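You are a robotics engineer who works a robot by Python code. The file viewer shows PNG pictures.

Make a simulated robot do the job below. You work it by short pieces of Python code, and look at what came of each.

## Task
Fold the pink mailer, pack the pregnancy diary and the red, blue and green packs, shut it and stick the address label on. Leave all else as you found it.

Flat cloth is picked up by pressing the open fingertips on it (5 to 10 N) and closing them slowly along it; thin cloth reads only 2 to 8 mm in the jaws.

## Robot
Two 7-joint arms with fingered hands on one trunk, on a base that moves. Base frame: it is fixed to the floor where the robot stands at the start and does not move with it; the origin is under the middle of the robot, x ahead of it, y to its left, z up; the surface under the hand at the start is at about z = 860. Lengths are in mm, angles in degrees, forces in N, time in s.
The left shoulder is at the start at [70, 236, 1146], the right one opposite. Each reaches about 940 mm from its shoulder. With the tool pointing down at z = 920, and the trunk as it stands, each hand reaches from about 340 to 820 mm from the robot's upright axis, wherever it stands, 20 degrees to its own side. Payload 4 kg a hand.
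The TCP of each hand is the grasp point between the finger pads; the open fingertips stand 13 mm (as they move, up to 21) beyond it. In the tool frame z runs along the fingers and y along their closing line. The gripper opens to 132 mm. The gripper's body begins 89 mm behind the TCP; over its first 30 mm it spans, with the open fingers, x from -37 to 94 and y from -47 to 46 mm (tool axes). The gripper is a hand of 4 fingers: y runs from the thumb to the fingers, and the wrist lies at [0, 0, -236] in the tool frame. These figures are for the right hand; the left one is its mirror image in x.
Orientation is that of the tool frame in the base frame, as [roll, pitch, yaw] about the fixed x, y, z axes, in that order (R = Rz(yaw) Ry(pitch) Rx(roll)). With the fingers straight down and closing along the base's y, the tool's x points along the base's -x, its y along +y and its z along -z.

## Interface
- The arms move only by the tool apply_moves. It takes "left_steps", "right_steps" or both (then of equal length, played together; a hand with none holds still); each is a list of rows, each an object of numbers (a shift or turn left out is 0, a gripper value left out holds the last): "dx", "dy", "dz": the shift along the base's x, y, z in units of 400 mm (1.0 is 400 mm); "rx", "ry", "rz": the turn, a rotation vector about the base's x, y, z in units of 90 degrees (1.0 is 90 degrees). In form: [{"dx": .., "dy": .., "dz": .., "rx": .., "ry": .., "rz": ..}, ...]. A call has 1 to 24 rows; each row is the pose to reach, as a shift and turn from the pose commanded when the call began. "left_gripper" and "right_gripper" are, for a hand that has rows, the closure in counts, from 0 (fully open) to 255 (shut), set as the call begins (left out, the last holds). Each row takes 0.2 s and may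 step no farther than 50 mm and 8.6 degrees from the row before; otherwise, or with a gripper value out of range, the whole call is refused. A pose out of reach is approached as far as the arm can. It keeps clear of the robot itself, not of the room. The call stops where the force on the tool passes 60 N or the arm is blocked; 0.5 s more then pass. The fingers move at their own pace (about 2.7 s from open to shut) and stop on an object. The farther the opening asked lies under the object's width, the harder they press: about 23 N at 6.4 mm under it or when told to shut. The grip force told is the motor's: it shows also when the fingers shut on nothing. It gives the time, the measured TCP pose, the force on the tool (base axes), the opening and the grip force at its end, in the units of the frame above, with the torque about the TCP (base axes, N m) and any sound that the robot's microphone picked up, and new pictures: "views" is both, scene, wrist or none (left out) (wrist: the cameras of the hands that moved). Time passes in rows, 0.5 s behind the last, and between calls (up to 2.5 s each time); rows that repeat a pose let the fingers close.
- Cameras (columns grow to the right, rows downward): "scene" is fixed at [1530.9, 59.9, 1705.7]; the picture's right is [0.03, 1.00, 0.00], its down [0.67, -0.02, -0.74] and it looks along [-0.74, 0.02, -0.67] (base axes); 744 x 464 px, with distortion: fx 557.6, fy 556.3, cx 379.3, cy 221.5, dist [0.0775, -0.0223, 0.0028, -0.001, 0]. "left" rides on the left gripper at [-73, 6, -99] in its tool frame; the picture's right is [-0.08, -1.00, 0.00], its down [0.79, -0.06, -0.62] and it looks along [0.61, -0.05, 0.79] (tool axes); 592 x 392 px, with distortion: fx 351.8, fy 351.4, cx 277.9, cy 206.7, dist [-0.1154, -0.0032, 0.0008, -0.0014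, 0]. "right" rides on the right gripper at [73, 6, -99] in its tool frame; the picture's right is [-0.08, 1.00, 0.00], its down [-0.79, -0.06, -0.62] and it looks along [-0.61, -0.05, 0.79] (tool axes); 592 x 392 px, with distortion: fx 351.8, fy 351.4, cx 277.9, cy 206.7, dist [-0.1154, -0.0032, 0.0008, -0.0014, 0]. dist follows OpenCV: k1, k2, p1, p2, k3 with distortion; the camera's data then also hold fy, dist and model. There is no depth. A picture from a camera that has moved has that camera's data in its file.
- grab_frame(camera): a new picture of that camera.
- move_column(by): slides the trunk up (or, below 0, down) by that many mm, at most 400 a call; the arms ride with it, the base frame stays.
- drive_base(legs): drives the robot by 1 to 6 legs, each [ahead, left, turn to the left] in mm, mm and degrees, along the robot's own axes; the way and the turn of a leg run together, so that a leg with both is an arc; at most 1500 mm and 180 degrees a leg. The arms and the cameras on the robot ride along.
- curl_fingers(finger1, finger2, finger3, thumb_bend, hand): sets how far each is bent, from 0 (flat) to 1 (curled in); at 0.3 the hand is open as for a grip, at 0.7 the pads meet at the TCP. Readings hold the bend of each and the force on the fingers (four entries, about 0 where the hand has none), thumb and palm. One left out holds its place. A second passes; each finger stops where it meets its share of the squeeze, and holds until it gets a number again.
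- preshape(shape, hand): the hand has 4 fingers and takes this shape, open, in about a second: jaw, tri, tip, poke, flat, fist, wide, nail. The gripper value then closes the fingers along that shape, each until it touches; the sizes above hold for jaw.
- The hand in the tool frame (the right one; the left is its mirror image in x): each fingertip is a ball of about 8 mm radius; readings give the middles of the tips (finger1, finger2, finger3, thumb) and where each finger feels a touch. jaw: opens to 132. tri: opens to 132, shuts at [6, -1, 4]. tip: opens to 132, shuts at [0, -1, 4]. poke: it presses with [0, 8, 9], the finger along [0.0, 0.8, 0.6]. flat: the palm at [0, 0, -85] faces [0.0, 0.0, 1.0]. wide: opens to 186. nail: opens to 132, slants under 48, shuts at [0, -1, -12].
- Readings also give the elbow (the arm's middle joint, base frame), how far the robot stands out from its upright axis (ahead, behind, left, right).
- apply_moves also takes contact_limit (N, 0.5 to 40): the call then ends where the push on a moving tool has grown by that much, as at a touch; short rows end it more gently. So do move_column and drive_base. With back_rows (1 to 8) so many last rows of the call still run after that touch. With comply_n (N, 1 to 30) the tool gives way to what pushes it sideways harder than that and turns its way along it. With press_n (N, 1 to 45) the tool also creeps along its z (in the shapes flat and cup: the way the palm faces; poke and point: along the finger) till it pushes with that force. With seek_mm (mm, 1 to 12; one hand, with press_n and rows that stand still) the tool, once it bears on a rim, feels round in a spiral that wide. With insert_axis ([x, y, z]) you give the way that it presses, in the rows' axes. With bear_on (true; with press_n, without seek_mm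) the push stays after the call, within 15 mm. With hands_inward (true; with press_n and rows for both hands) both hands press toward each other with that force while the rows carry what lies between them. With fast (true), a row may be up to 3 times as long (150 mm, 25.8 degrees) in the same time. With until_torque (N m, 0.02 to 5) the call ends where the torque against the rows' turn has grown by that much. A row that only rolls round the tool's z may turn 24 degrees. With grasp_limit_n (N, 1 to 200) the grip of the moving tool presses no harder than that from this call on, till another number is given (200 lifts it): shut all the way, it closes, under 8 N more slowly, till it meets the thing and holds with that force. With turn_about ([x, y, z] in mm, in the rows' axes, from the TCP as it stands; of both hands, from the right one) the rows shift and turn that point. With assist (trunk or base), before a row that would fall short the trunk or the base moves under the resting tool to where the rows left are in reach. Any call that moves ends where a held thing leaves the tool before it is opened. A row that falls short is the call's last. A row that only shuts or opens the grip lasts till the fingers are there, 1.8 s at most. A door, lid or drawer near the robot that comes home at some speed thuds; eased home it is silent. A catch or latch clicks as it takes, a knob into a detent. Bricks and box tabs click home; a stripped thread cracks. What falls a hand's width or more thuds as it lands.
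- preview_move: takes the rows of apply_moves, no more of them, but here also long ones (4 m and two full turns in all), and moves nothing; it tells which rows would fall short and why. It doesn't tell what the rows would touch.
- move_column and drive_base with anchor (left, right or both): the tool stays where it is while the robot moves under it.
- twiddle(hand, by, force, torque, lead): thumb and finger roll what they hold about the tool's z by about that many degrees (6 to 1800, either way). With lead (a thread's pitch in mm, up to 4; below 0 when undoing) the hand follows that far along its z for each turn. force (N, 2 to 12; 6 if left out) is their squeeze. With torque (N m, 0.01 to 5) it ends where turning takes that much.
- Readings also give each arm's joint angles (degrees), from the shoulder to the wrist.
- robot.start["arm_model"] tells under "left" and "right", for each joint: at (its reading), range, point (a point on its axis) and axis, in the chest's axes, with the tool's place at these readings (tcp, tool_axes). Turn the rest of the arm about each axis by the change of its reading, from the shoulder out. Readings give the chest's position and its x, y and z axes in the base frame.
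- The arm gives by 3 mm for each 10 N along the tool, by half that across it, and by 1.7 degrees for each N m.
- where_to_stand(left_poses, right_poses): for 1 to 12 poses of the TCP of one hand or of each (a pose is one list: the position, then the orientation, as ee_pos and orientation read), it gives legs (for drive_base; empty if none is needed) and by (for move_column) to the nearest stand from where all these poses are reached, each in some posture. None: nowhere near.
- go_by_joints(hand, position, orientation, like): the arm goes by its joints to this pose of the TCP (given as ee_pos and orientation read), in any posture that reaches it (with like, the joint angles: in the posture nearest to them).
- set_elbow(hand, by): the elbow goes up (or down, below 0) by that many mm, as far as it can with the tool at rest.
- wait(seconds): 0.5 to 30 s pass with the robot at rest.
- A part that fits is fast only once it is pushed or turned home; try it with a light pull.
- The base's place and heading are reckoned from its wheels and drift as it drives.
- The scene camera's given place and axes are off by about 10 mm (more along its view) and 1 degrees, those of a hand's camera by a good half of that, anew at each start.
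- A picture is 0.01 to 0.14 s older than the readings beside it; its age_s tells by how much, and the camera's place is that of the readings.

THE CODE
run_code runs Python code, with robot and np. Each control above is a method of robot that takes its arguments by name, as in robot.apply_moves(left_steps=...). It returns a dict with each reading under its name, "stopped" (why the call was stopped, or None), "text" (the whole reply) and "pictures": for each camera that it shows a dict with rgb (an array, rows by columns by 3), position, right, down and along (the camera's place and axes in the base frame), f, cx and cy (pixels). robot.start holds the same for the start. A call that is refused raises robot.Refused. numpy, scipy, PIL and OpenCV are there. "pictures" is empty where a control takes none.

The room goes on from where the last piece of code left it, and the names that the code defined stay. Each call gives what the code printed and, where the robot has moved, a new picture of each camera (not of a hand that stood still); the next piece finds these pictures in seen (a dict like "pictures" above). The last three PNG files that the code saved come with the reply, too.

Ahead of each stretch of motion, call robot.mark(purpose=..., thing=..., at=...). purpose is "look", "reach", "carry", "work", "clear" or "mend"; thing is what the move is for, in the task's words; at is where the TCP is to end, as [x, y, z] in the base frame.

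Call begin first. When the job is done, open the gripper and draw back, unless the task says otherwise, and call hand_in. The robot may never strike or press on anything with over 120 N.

Request:
begin()

```text
The code runs in /workdir/runs/start0.
t: 0.0
left_ee_pos: [329.3, 453.5, 1062.9]
left_orientation: [-179.9, -0.1, 179.9]
left_ft_force: [-0.1, 0.0, -0.3]
left_moment: [-0.02, 0.01, -0.01]
left_grip_width: 131.8
left_grip_force: 0.0
left_shape: jaw
left_bend: [0.3, 0.3, 0.3, 0.3]
left_finger forces: [0.1, 0.0, 0.1, 0.0, 0.0, 0.0]
left_fingertips: [[-22.8, 74.2, 5.0], [0.5, 74.4, 5.0], [23.1, 73.7, 4.1], [0.0, -76.1, 3.7]]
left_joint angles: [16.7, 138.7, -7.5, 124.5, -70.0, 44.9, -147.9]
left_elbow: [24.8, 470.2, 1401.4]
right_ee_pos: [405.2, 70.9, 1159.9]
right_orientation: [-180.0, 0.0, -180.0]
right_ft_force: [-0.5, 0.1, 0.3]
right_moment: [-0.03, 0.02, 0.02]
right_grip_width: 132.0
right_grip_force: 0.0
right_shape: jaw
right_bend: [0.3, 0.3, 0.3, 0.3]
right_finger forces: [0.0, 0.0, 0.1, 0.1, 0.1, 0.0]
right_fingertips: [[23.7, 73.9, 4.7], [0.5, 74.0, 5.0], [-23.0, 73.6, 5.1], [-0.1, -75.4, 3.9]]
right_joint angles: [146.5, -1.1, -101.0, 85.8, -83.7, 57.1, 84.4]
right_elbow: [265.6, -197.7, 1428.6]
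trunk travel left (down, up): [-625.0, 315.0]
robot x, y, heading: [3.7, 2.5, -0.4]
stands out: [451.0, 288.0, 550.0, 293.0]
chest position: [1.2, 2.1, 1145.7]
chest axes: [[1.0, 0.0, -0.0021], [0.0, 1.0, -0.0018], [0.0021, 0.0018, 1.0]]
at 0 s; pictures: scene, right, left
```

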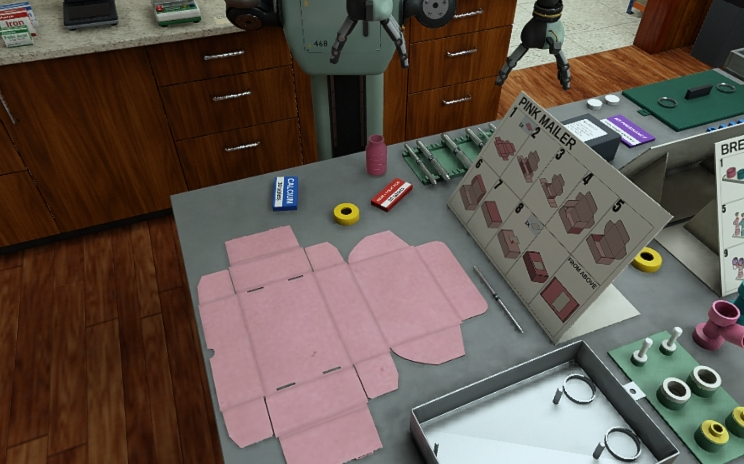

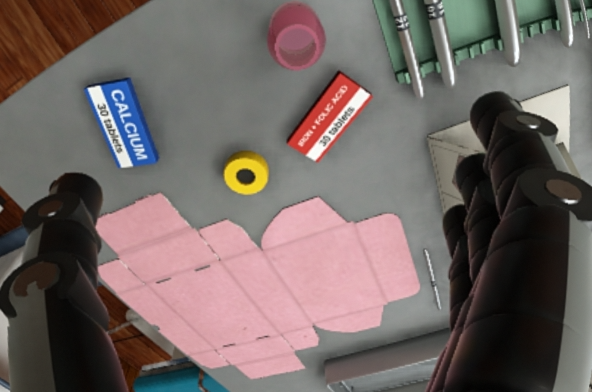

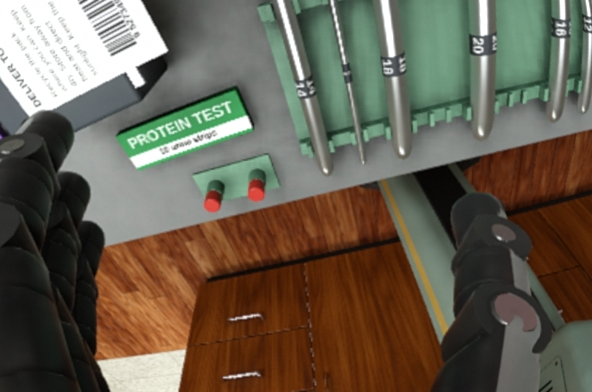

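```python
import cv2, json
from PIL import Image
print(robot.start.keys())
P=robot.start['pictures']
for k,v in P.items():
    print(k,{a:(b if a!='rgb' else b.shape) for a,b in v.items()})
    Image.fromarray(v['rgb']).save(f's0_{k}.png')
def crop(img,box,s,name):
    im=Image.fromarray(img).crop(box)
    im=im.resize((im.width*s,im.height*s),Image.LANCZOS); im.save(name)
crop(P['scene']['rgb'],(430,80,690,350),5,'a.png')
crop(P['scene']['rgb'],(180,200,520,464),4,'b.png')
print(robot.start['arm_model'])
```

```text
dict_keys(['stopped', 'text', 't', 'left_ee_pos', 'left_orientation', 'left_ft_force', 'left_moment', 'left_grip_width', 'left_grip_force', 'left_shape', 'left_bend', 'left_finger forces', 'left_fingertips', 'left_joint angles', 'left_elbow', 'right_ee_pos', 'right_orientation', 'right_ft_force', 'right_moment', 'right_grip_width', 'right_grip_force', 'right_shape', 'right_bend', 'right_finger forces', 'right_fingertips', 'right_joint angles', 'right_elbow', 'trunk travel left (down, up)', 'robot x, y, heading', 'stands out', 'chest position', 'chest axes', 'pictures', 'arm_model'])
scene {'position': array([1530.9,   59.9, 1705.7]), 'right': array([0.0328, 0.9995, 0.    ]), 'down': array([ 0.6709, -0.022 , -0.7412]), 'along': array([-0.7408,  0.0243, -0.6713]), 'f': 557.6, 'cx': 379.3, 'cy': 221.5, 'fy': 556.3, 'dist': array([ 0.0775, -0.0223,  0.0028, -0.001 ,  0.    ]), 'model': 'radial', 'age_s': 0.118, 'rgb': (464, 744, 3)}
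right {'position': array([ 330.1,   76.9, 1260.3]), 'right': array([ 0.0779,  0.9969, -0.002 ]), 'down': array([ 0.7855, -0.0601,  0.6161]), 'along': array([ 0.614 , -0.0495, -0.7877]), 'f': 351.8, 'cx': 277.9, 'cy': 206.7, 'fy': 351.4, 'dist': array([-0.1154, -0.0032,  0.0008, -0.0014,  0.    ]), 'model': 'radial', 'age_s': 0.1, 'rgb': (392, 592, 3)}
left {'position': array([ 402.4,  459.5, 1163.2]), 'right': array([ 0.0768, -0.997 ,  0.0014]), 'down': array([-0.785 , -0.0596,  0.6167]), 'along': array([-0.6148, -0.0484, -0.7872]), 'f': 351.8, 'cx': 277.9, 'cy': 206.7, 'fy': 351.4, 'dist': array([-0.1154, -0.0032,  0.0008, -0.0014,  0.    ]), 'model': 'radial', 'age_s': 0.103, 'rgb': (392, 592, 3)}
{'left': {'at': [16.65, 138.7, -7.47, 124.54, -69.98, 44.95, -147.92], 'range': [[-66.0, 170.0], [-23.0, 147.0], [-147.0, 147.0], [2.0, 144.0], [-84.0, 84.0], [-115.0, 115.0], [-172.0, 172.0]], 'point': [[67.6, 160.1, 0.7], [67.6, 233.4, 0.9], [45.0, 302.0, 75.9], [22.8, 465.2, 257.5], [293.8, 401.8, 212.5], [323.4, 449.0, 157.2], [323.6, 449.1, 102.2]], 'axis': [[0.0, -1.0, -0.0018], [0.9575, -0.0005, 0.2886], [0.2168, -0.6587, -0.7205], [0.0644, 0.7461, -0.6627], [-0.3736, -0.5977, -0.7093], [-0.8473, 0.5311, -0.0012], [-0.0032, -0.0028, 1.0]], 'slides': [False, False, False, False, False, False, False], 'tcp': [324.2, 449.6, -79.2], 'tool_axes': [[-1.0, 0.0, -0.0032], [0.0, 1.0, 0.0028], [0.0032, 0.0028, -1.0]]}, 'right': {'at': [146.46, -1.11, -101.0, 85.78, -83.66, 57.06, 84.41], 'range': [[-66.0, 170.0], [-23.0, 147.0], [-147.0, 147.0], [2.0, 144.0], [-84.0, 84.0], [-115.0, 115.0], [-172.0, 172.0]], 'point': [[67.6, -164.4, 0.1], [67.6, -237.6, 0.0], [125.0, -235.8, 86.9], [263.5, -200.6, 286.1], [333.4, 72.3, 296.4], [399.1, 66.0, 254.0], [399.2, 66.1, 199.0]], 'axis':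 [[0.0, -1.0, -0.0018], [0.8347, 0.001, -0.5508], [0.5507, 0.0179, 0.8345], [-0.8214, 0.1898, 0.5379], [0.5382, -0.0544, 0.841], [0.0971, 0.9953, 0.0022], [0.0035, 0.0019, -1.0]], 'slides': [False, False, False, False, False, False, False], 'tcp': [399.9, 66.5, 17.6], 'tool_axes': [[-1.0, -0.0003, -0.0035], [-0.0003, 1.0, 0.0019], [0.0035, 0.0019, -1.0]]}}
at 0 s; pictures: s0_left.png, a.png, b.png
```

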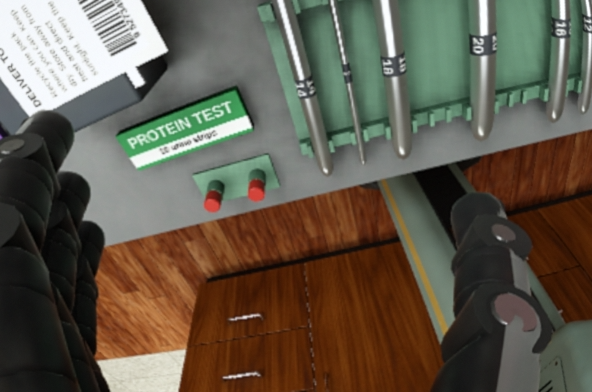

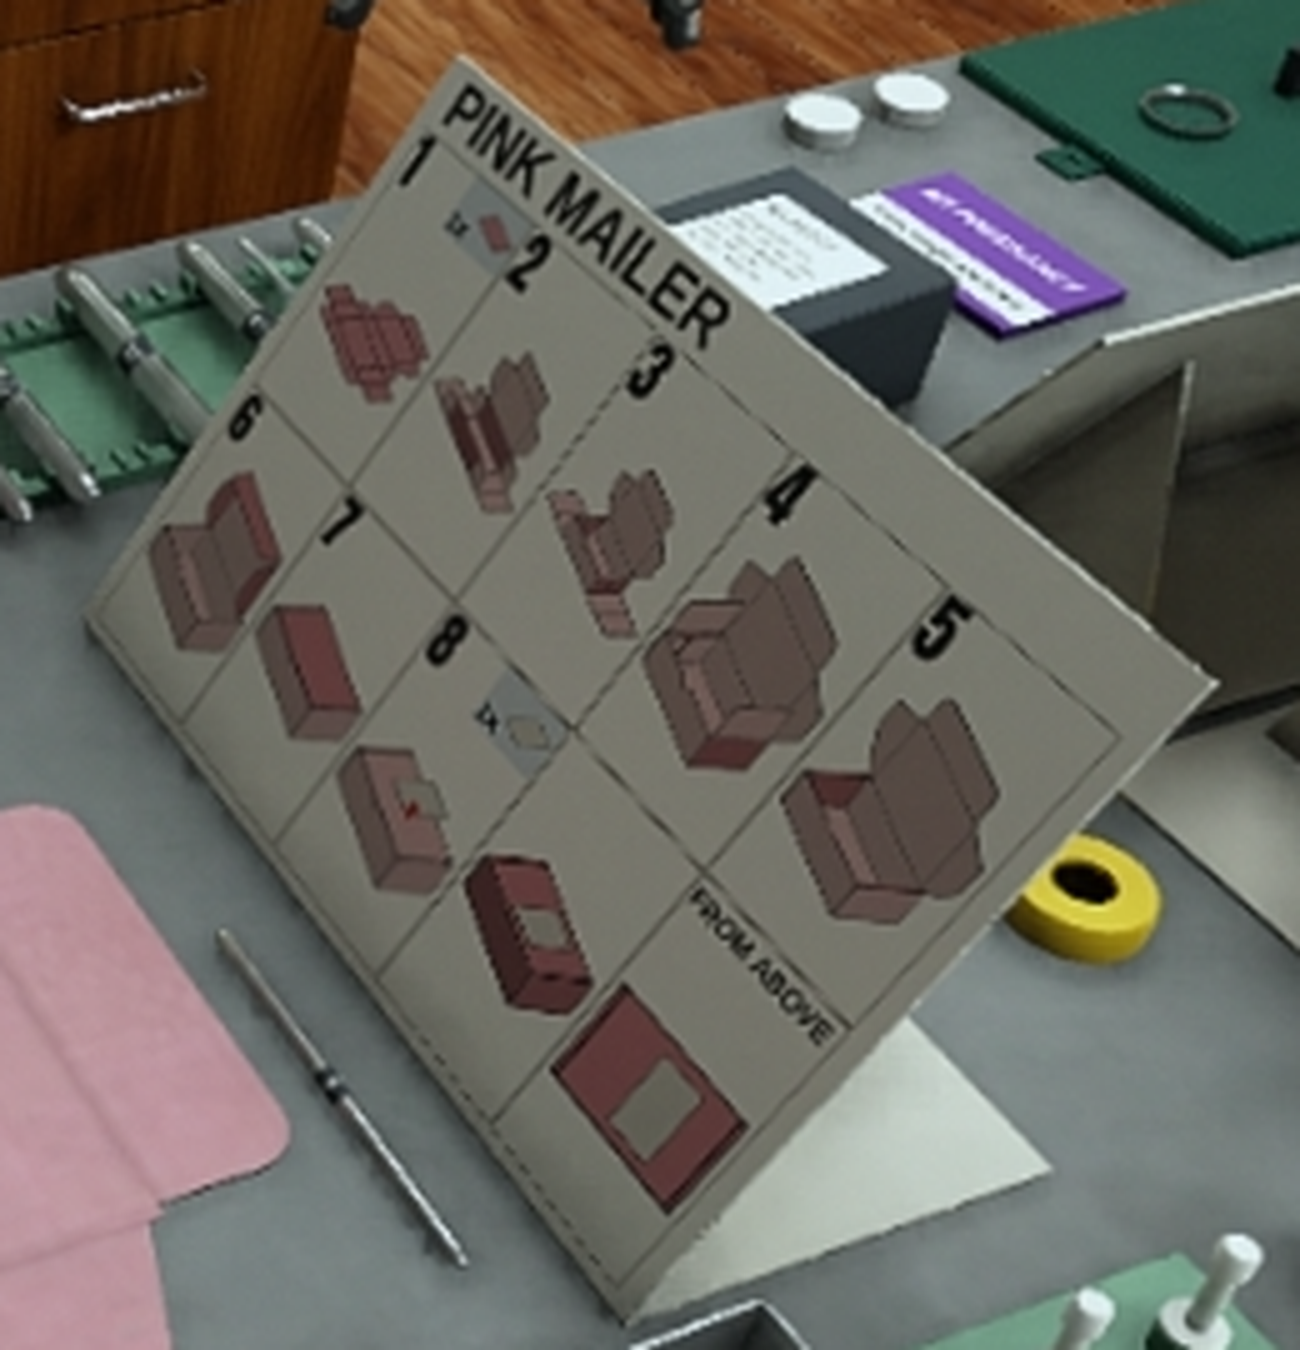

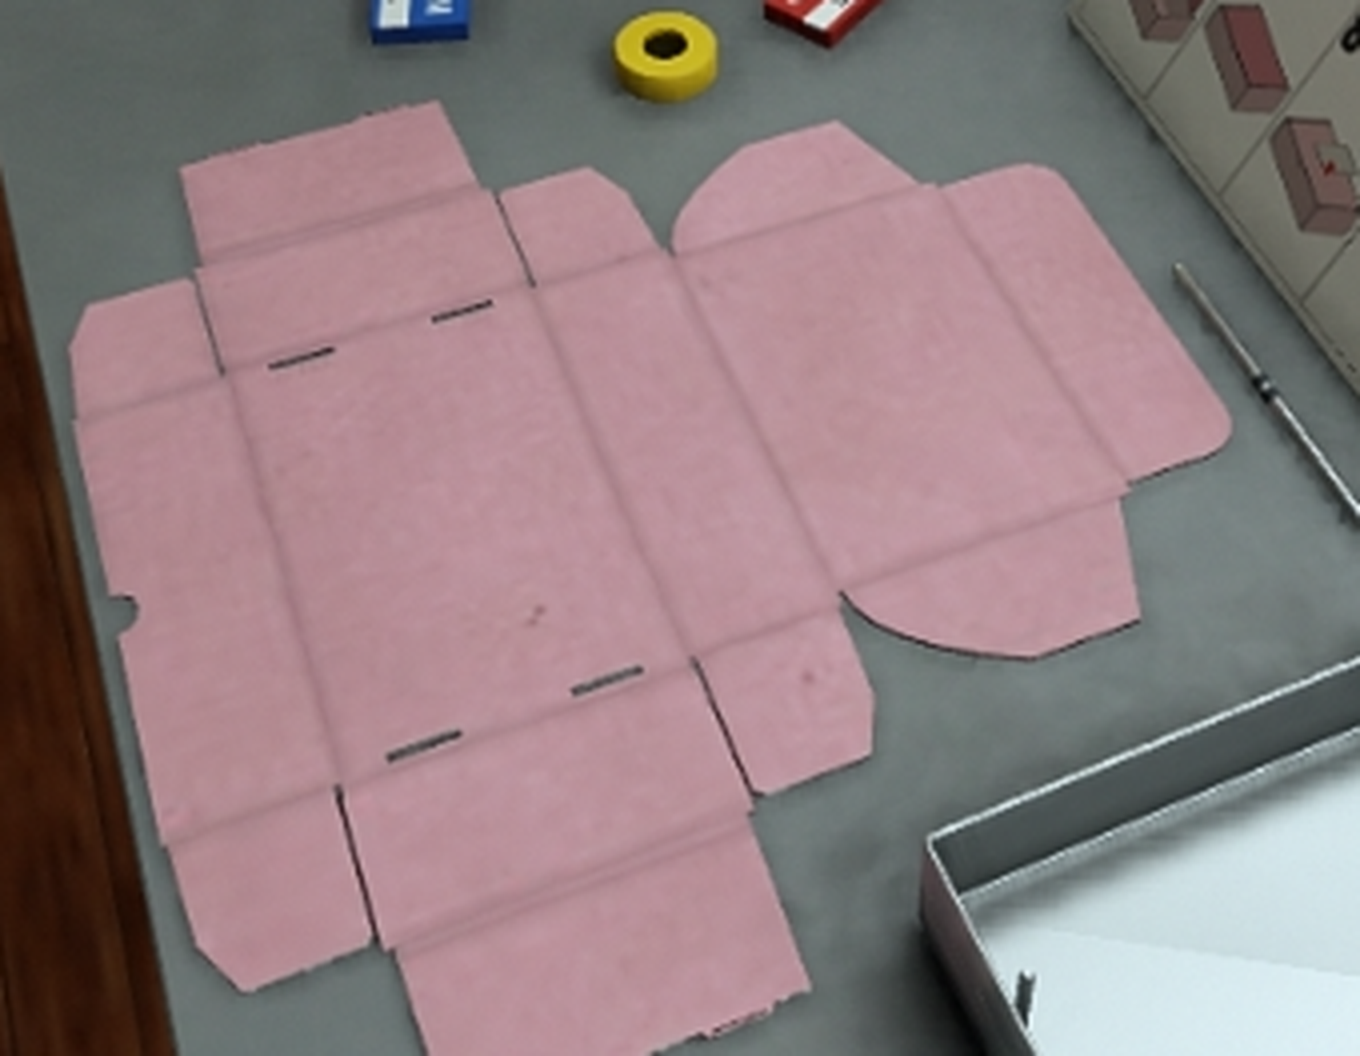

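```python
from scipy.spatial.transform import Rotation as Rot
np.set_printoptions(precision=1,suppress=True,linewidth=160)
def camK(c): return np.array([[c['f'],0,c['cx']],[0,c['fy'],c['cy']],[0,0,1.]])
def camR(c): return np.array([c['right'],c['down'],c['along']])
def ray(c,uv):
    uv=np.array(uv,float).reshape(-1,1,2)
    n=cv2.undistortPointsIter(uv,camK(c),np.array(c['dist']),None,None,(3,50,1e-9)).reshape(-1,2)
    d=np.c_[n,np.ones(len(n))]@camR(c)
    return d/np.linalg.norm(d,axis=1)[:,None]
def onz(c,uv,z):
    d=ray(c,uv); t=(z-c['position'][2])/d[:,2]
    return c['position']+d*t[:,None]
def proj(c,X):
    X=np.array(X,float).reshape(-1,3)
    p=(X-c['position'])@camR(c).T
    x=p[:,0]/p[:,2]; y=p[:,1]/p[:,2]
    k1,k2,p1,p2,k3=c['dist']; r2=x*x+y*y
    f=1+k1*r2+k2*r2*r2+k3*r2**3
    xd=x*f+2*p1*x*y+p2*(r2+2*x*x); yd=y*f+p1*(r2+2*y*y)+2*p2*x*y
    uv=np.c_[c['f']*xd+c['cx'],c['fy']*yd+c['cy']]
    uv[(p[:,2]<=1)|(r2>1.9)]=-1000
    return uv
def rect(c,O,U,V,nu,nv,img=None):
    uu,vv=np.meshgrid(np.arange(nu),np.arange(nv))
    X=np.array(O)+uu[...,None]*np.array(U)+vv[...,None]*np.array(V)
    m=proj(c,X.reshape(-1,3)).reshape(nv,nu,2).astype(np.float32)
    return cv2.remap(c['rgb'] if img is None else img,m[...,0],m[...,1],cv2.INTER_CUBIC)
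def avg(cam,n=8):
    fr=[robot.grab_frame(camera=cam) for i in range(n)]
    c=dict(fr[0]['pictures'][cam]) if 'pictures' in fr[0] else dict(fr[0])
    c['rgb']=np.mean([(f['pictures'][cam]['rgb'] if 'pictures' in f else f['rgb']) for f in fr],0).round().astype(np.uint8)
    return c
S0=avg('scene',10); R0=avg('right',6); L0=avg('left',6)
def topview(c,x0,x1,y0,y1,z,s=1.0,grid=50):
    # up = +x, left=+y
    im=rect(c,[x1,y1,z],[0,-1/s,0],[-1/s,0,0],int((y1-y0)*s),int((x1-x0)*s)).copy()
    if grid:
        for x in range(int(np.ceil(x0/grid))*grid,int(x1)+1,grid):
            for y in range(int(np.ceil(y0/grid))*grid,int(y1)+1,grid):
                cv2.drawMarker(im,(int((y1-y)*s),int((x1-x)*s)),(255,255,0),cv2.MARKER_CROSS,5,1)
            cv2.putText(im,str(x),(2,int((x1-x)*s)+4),0,0.4,(255,255,0),1)
        for y in range(int(np.ceil(y0/grid))*grid,int(y1)+1,grid):
            cv2.putText(im,str(y),(int((y1-y)*s)-12,12),0,0.4,(255,255,0),1)
    return im
def save(im,n): Image.fromarray(im).save(n)
save(topview(S0,100,1250,-450,900,860,1.0),'a.png')
save(topview(R0,250,1100,-450,400,860,1.3),'b.png')
# board
src=np.float32([[522,91],[673,217],[555,345],[447,205]])
H=cv2.getPerspectiveTransform(src,np.float32([[20,20],[1420,20],[1420,920],[20,920]]))
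b=cv2.warpPerspective(S0['rgb'],H,(1440,940),flags=cv2.INTER_CUBIC)
save(np.clip(b.astype(float)*1.7,0,255).astype(np.uint8),'c.png')
```

```text
at 0 s; pictures: a.png, b.png, c.png
```

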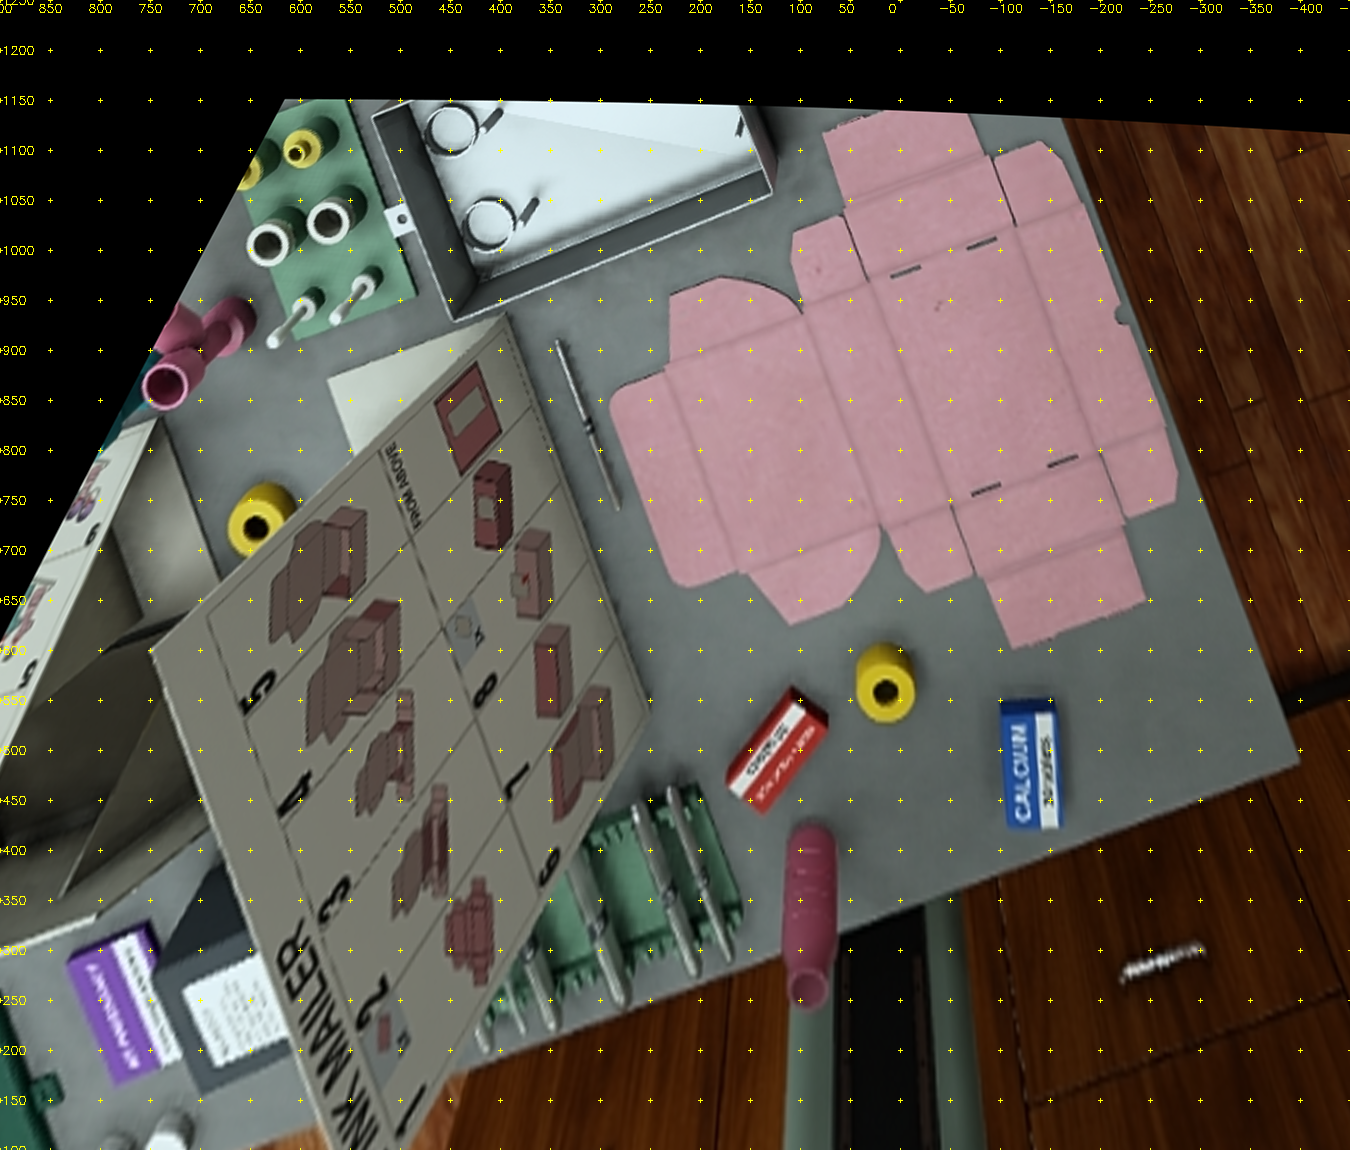

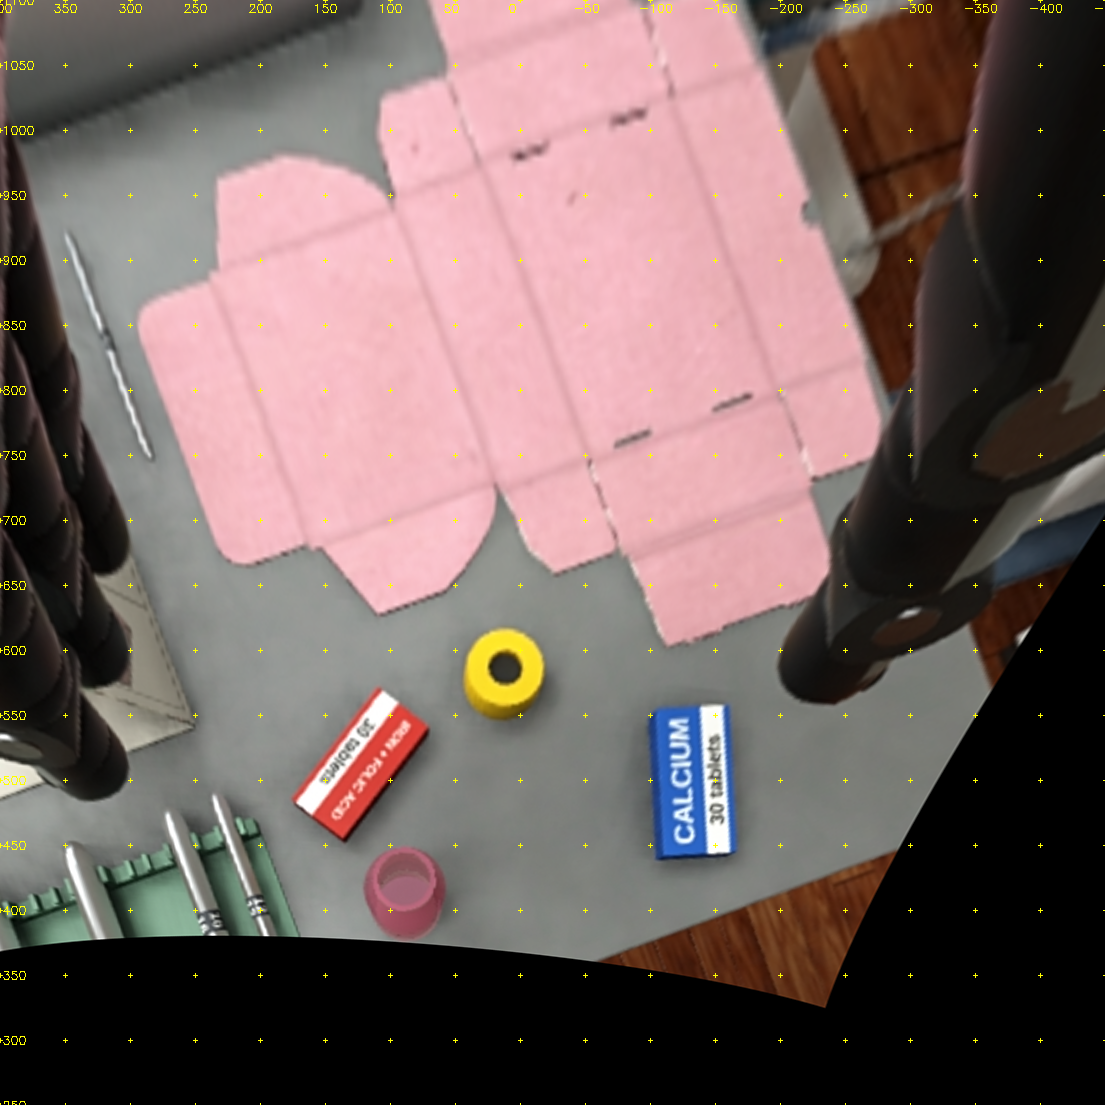

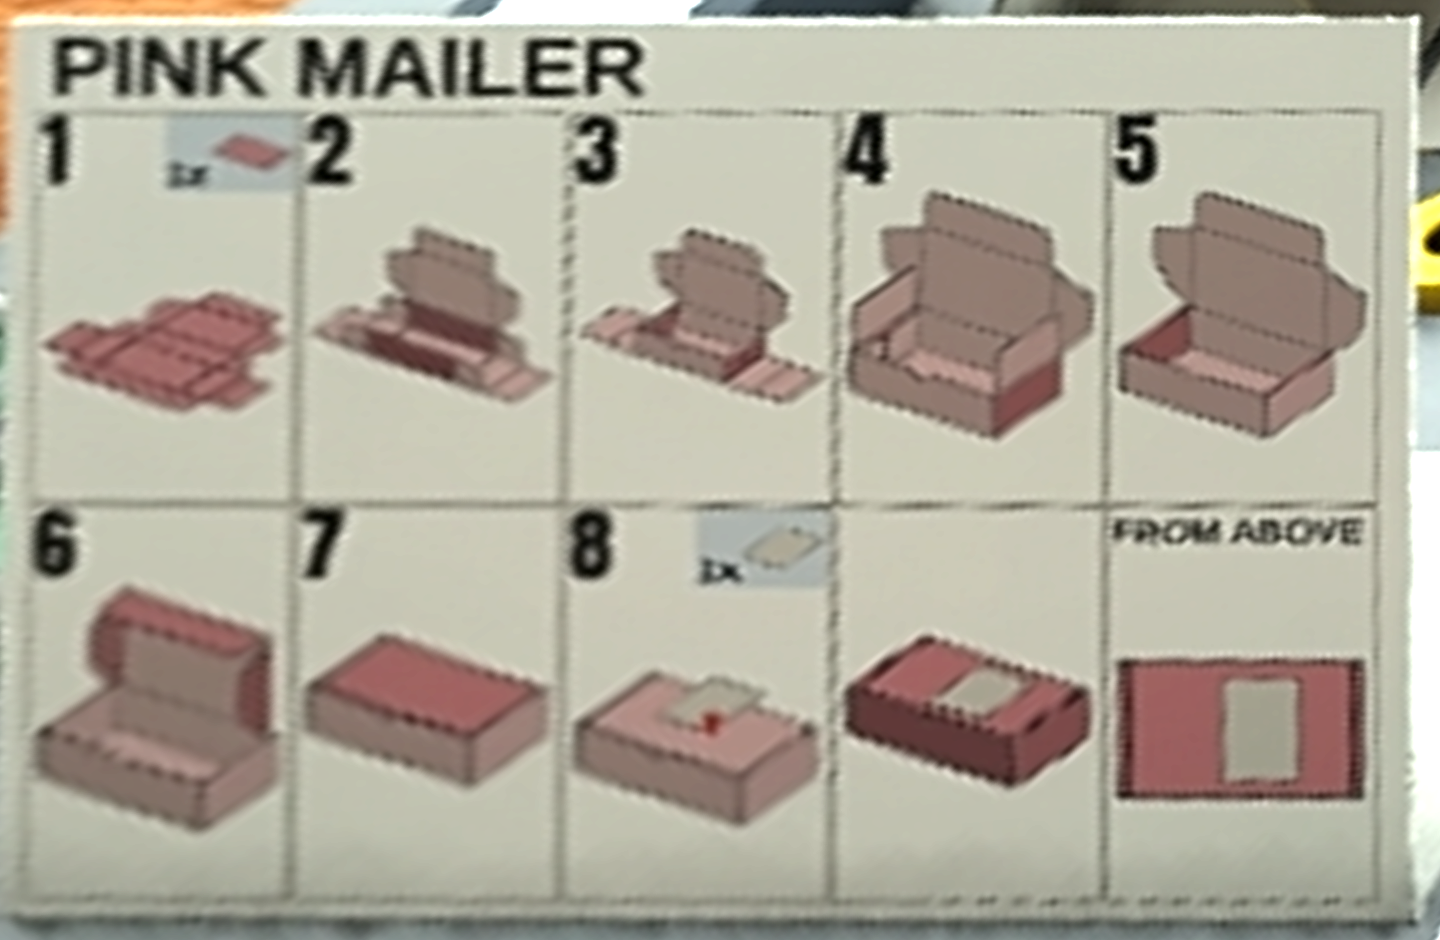

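```python
def topview2(c,x0,x1,y0,y1,z,s=1.0,grid=250):
    return topview(c,x0,x1,y0,y1,z,s,grid)
a=topview(S0,-1200,1000,-1800,1000,0,0.3,250)
b=topview(R0,300,2500,-1800,1000,0,0.3,250)
save(np.vstack([b,a]),'a.png')
th=np.radians(110.3); A=np.array([np.cos(th),np.sin(th),0]); B=np.array([-np.sin(th),np.cos(th),0]); O=np.array([910,-155,0.])
def tview(c,a0,a1,b0,b1,z,s=1.0,grid=50,O_=None,A_=None,B_=None):
    O_=O if O_ is None else O_; A_=A if A_ is None else A_; B_=B if B_ is None else B_
    im=rect(c,O_+A_*a1+B_*b1+[0,0,z],-B_/s,-A_/s,int((b1-b0)*s),int((a1-a0)*s)).copy()
    if grid:
        for x in range(int(np.ceil(a0/grid))*grid,int(a1)+1,grid):
            for y in range(int(np.ceil(b0/grid))*grid,int(b1)+1,grid):
                cv2.drawMarker(im,(int((b1-y)*s),int((a1-x)*s)),(0,255,0),cv2.MARKER_CROSS,5,1)
            cv2.putText(im,str(x),(2,int((a1-x)*s)+4),0,0.4,(255,255,0),1)
        for y in range(int(np.ceil(b0/grid))*grid,int(b1)+1,grid):
            cv2.putText(im,str(y),(int((b1-y)*s)-12,12),0,0.4,(255,255,0),1)
    return im
save(tview(S0,-120,560,-320,380,861,2.0),'b.png')
save(np.array(Image.fromarray(L0['rgb']).resize((1184,784),Image.LANCZOS)),'c.png')
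```

```text
at 0 s; pictures: a.png, b.png, c.png
```

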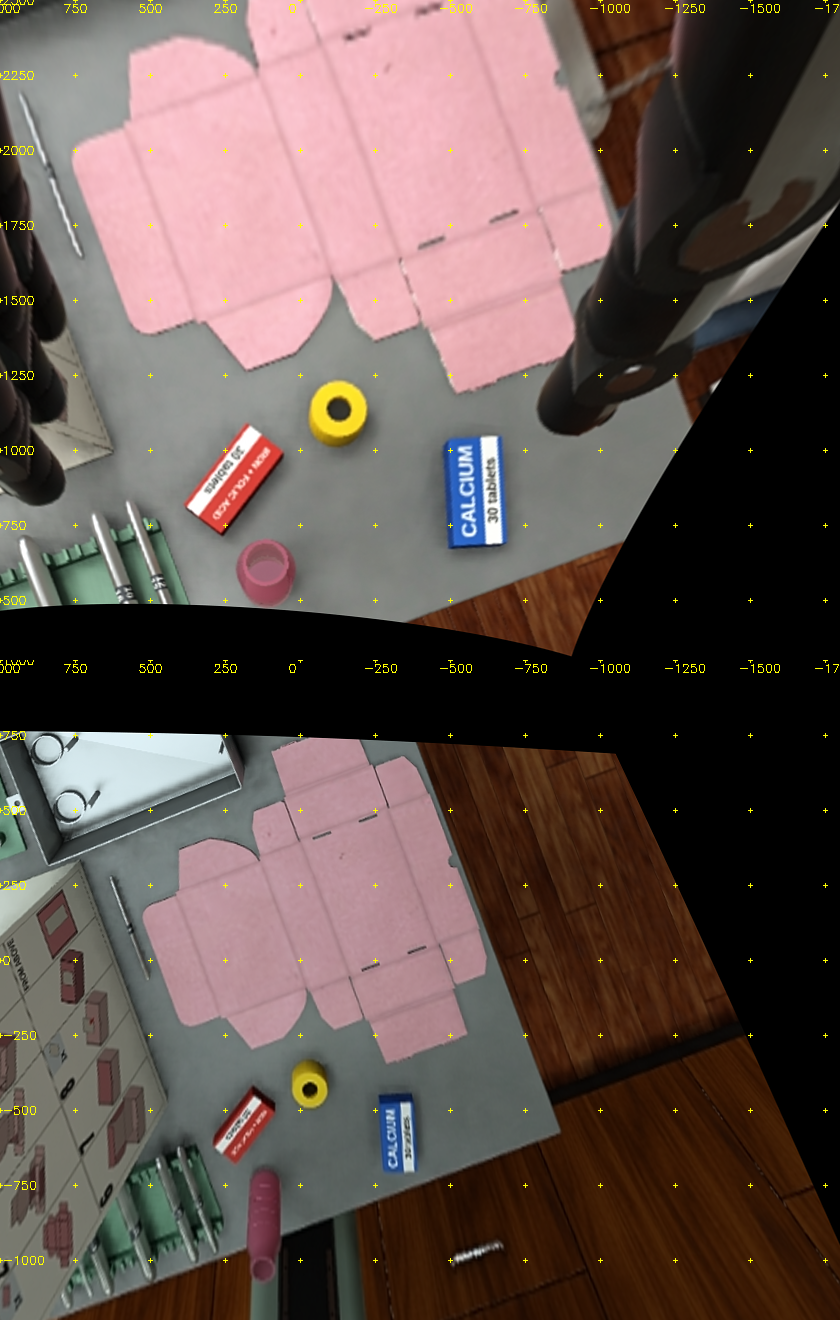

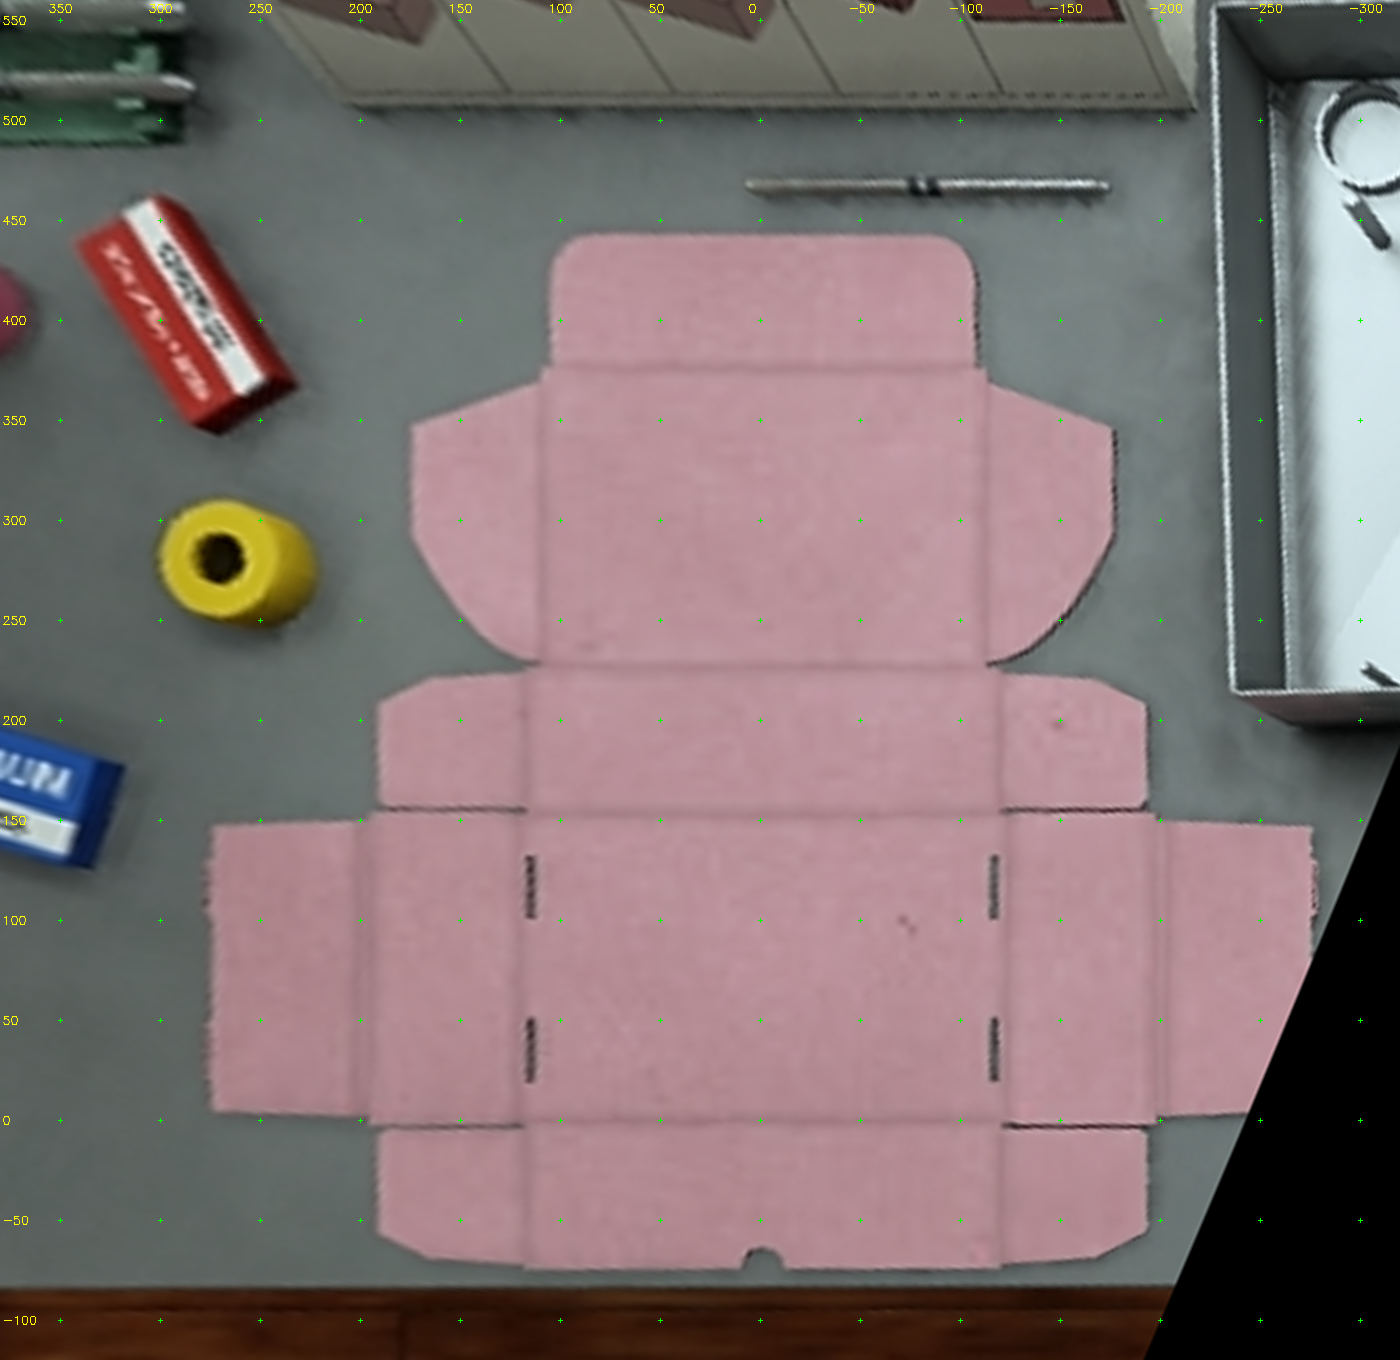

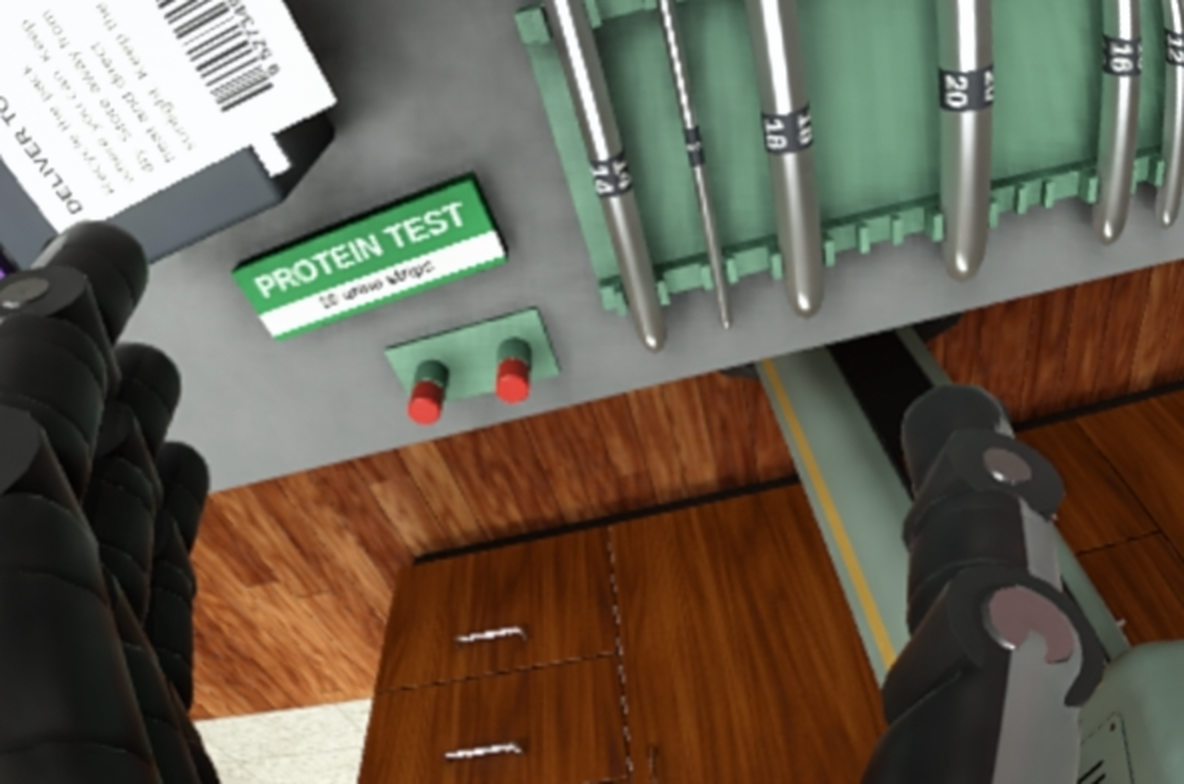

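```python
crop(S0['rgb'],(270,0,600,110),4,'a.png')
crop(R0['rgb'],(0,180,300,392),4,'b.png')
# metric view of the hands in their own planes
r=robot.start
im1=rect(S0,[405,71-150,1160+200],[0,1/3,0],[0,0,-1/3],900,750)
im2=rect(S0,[329,453-150,1063+200],[0,1/3,0],[0,0,-1/3],900,750)
im=np.hstack([im1,im2]); im=np.clip(255*(im/255.)**0.6,0,255).astype(np.uint8)
save(im,'c.png')
print([m for m in dir(robot) if not m.startswith('_')])
```

```text
['Refused', 'start']
at 0 s; pictures: a.png, b.png, c.png
```

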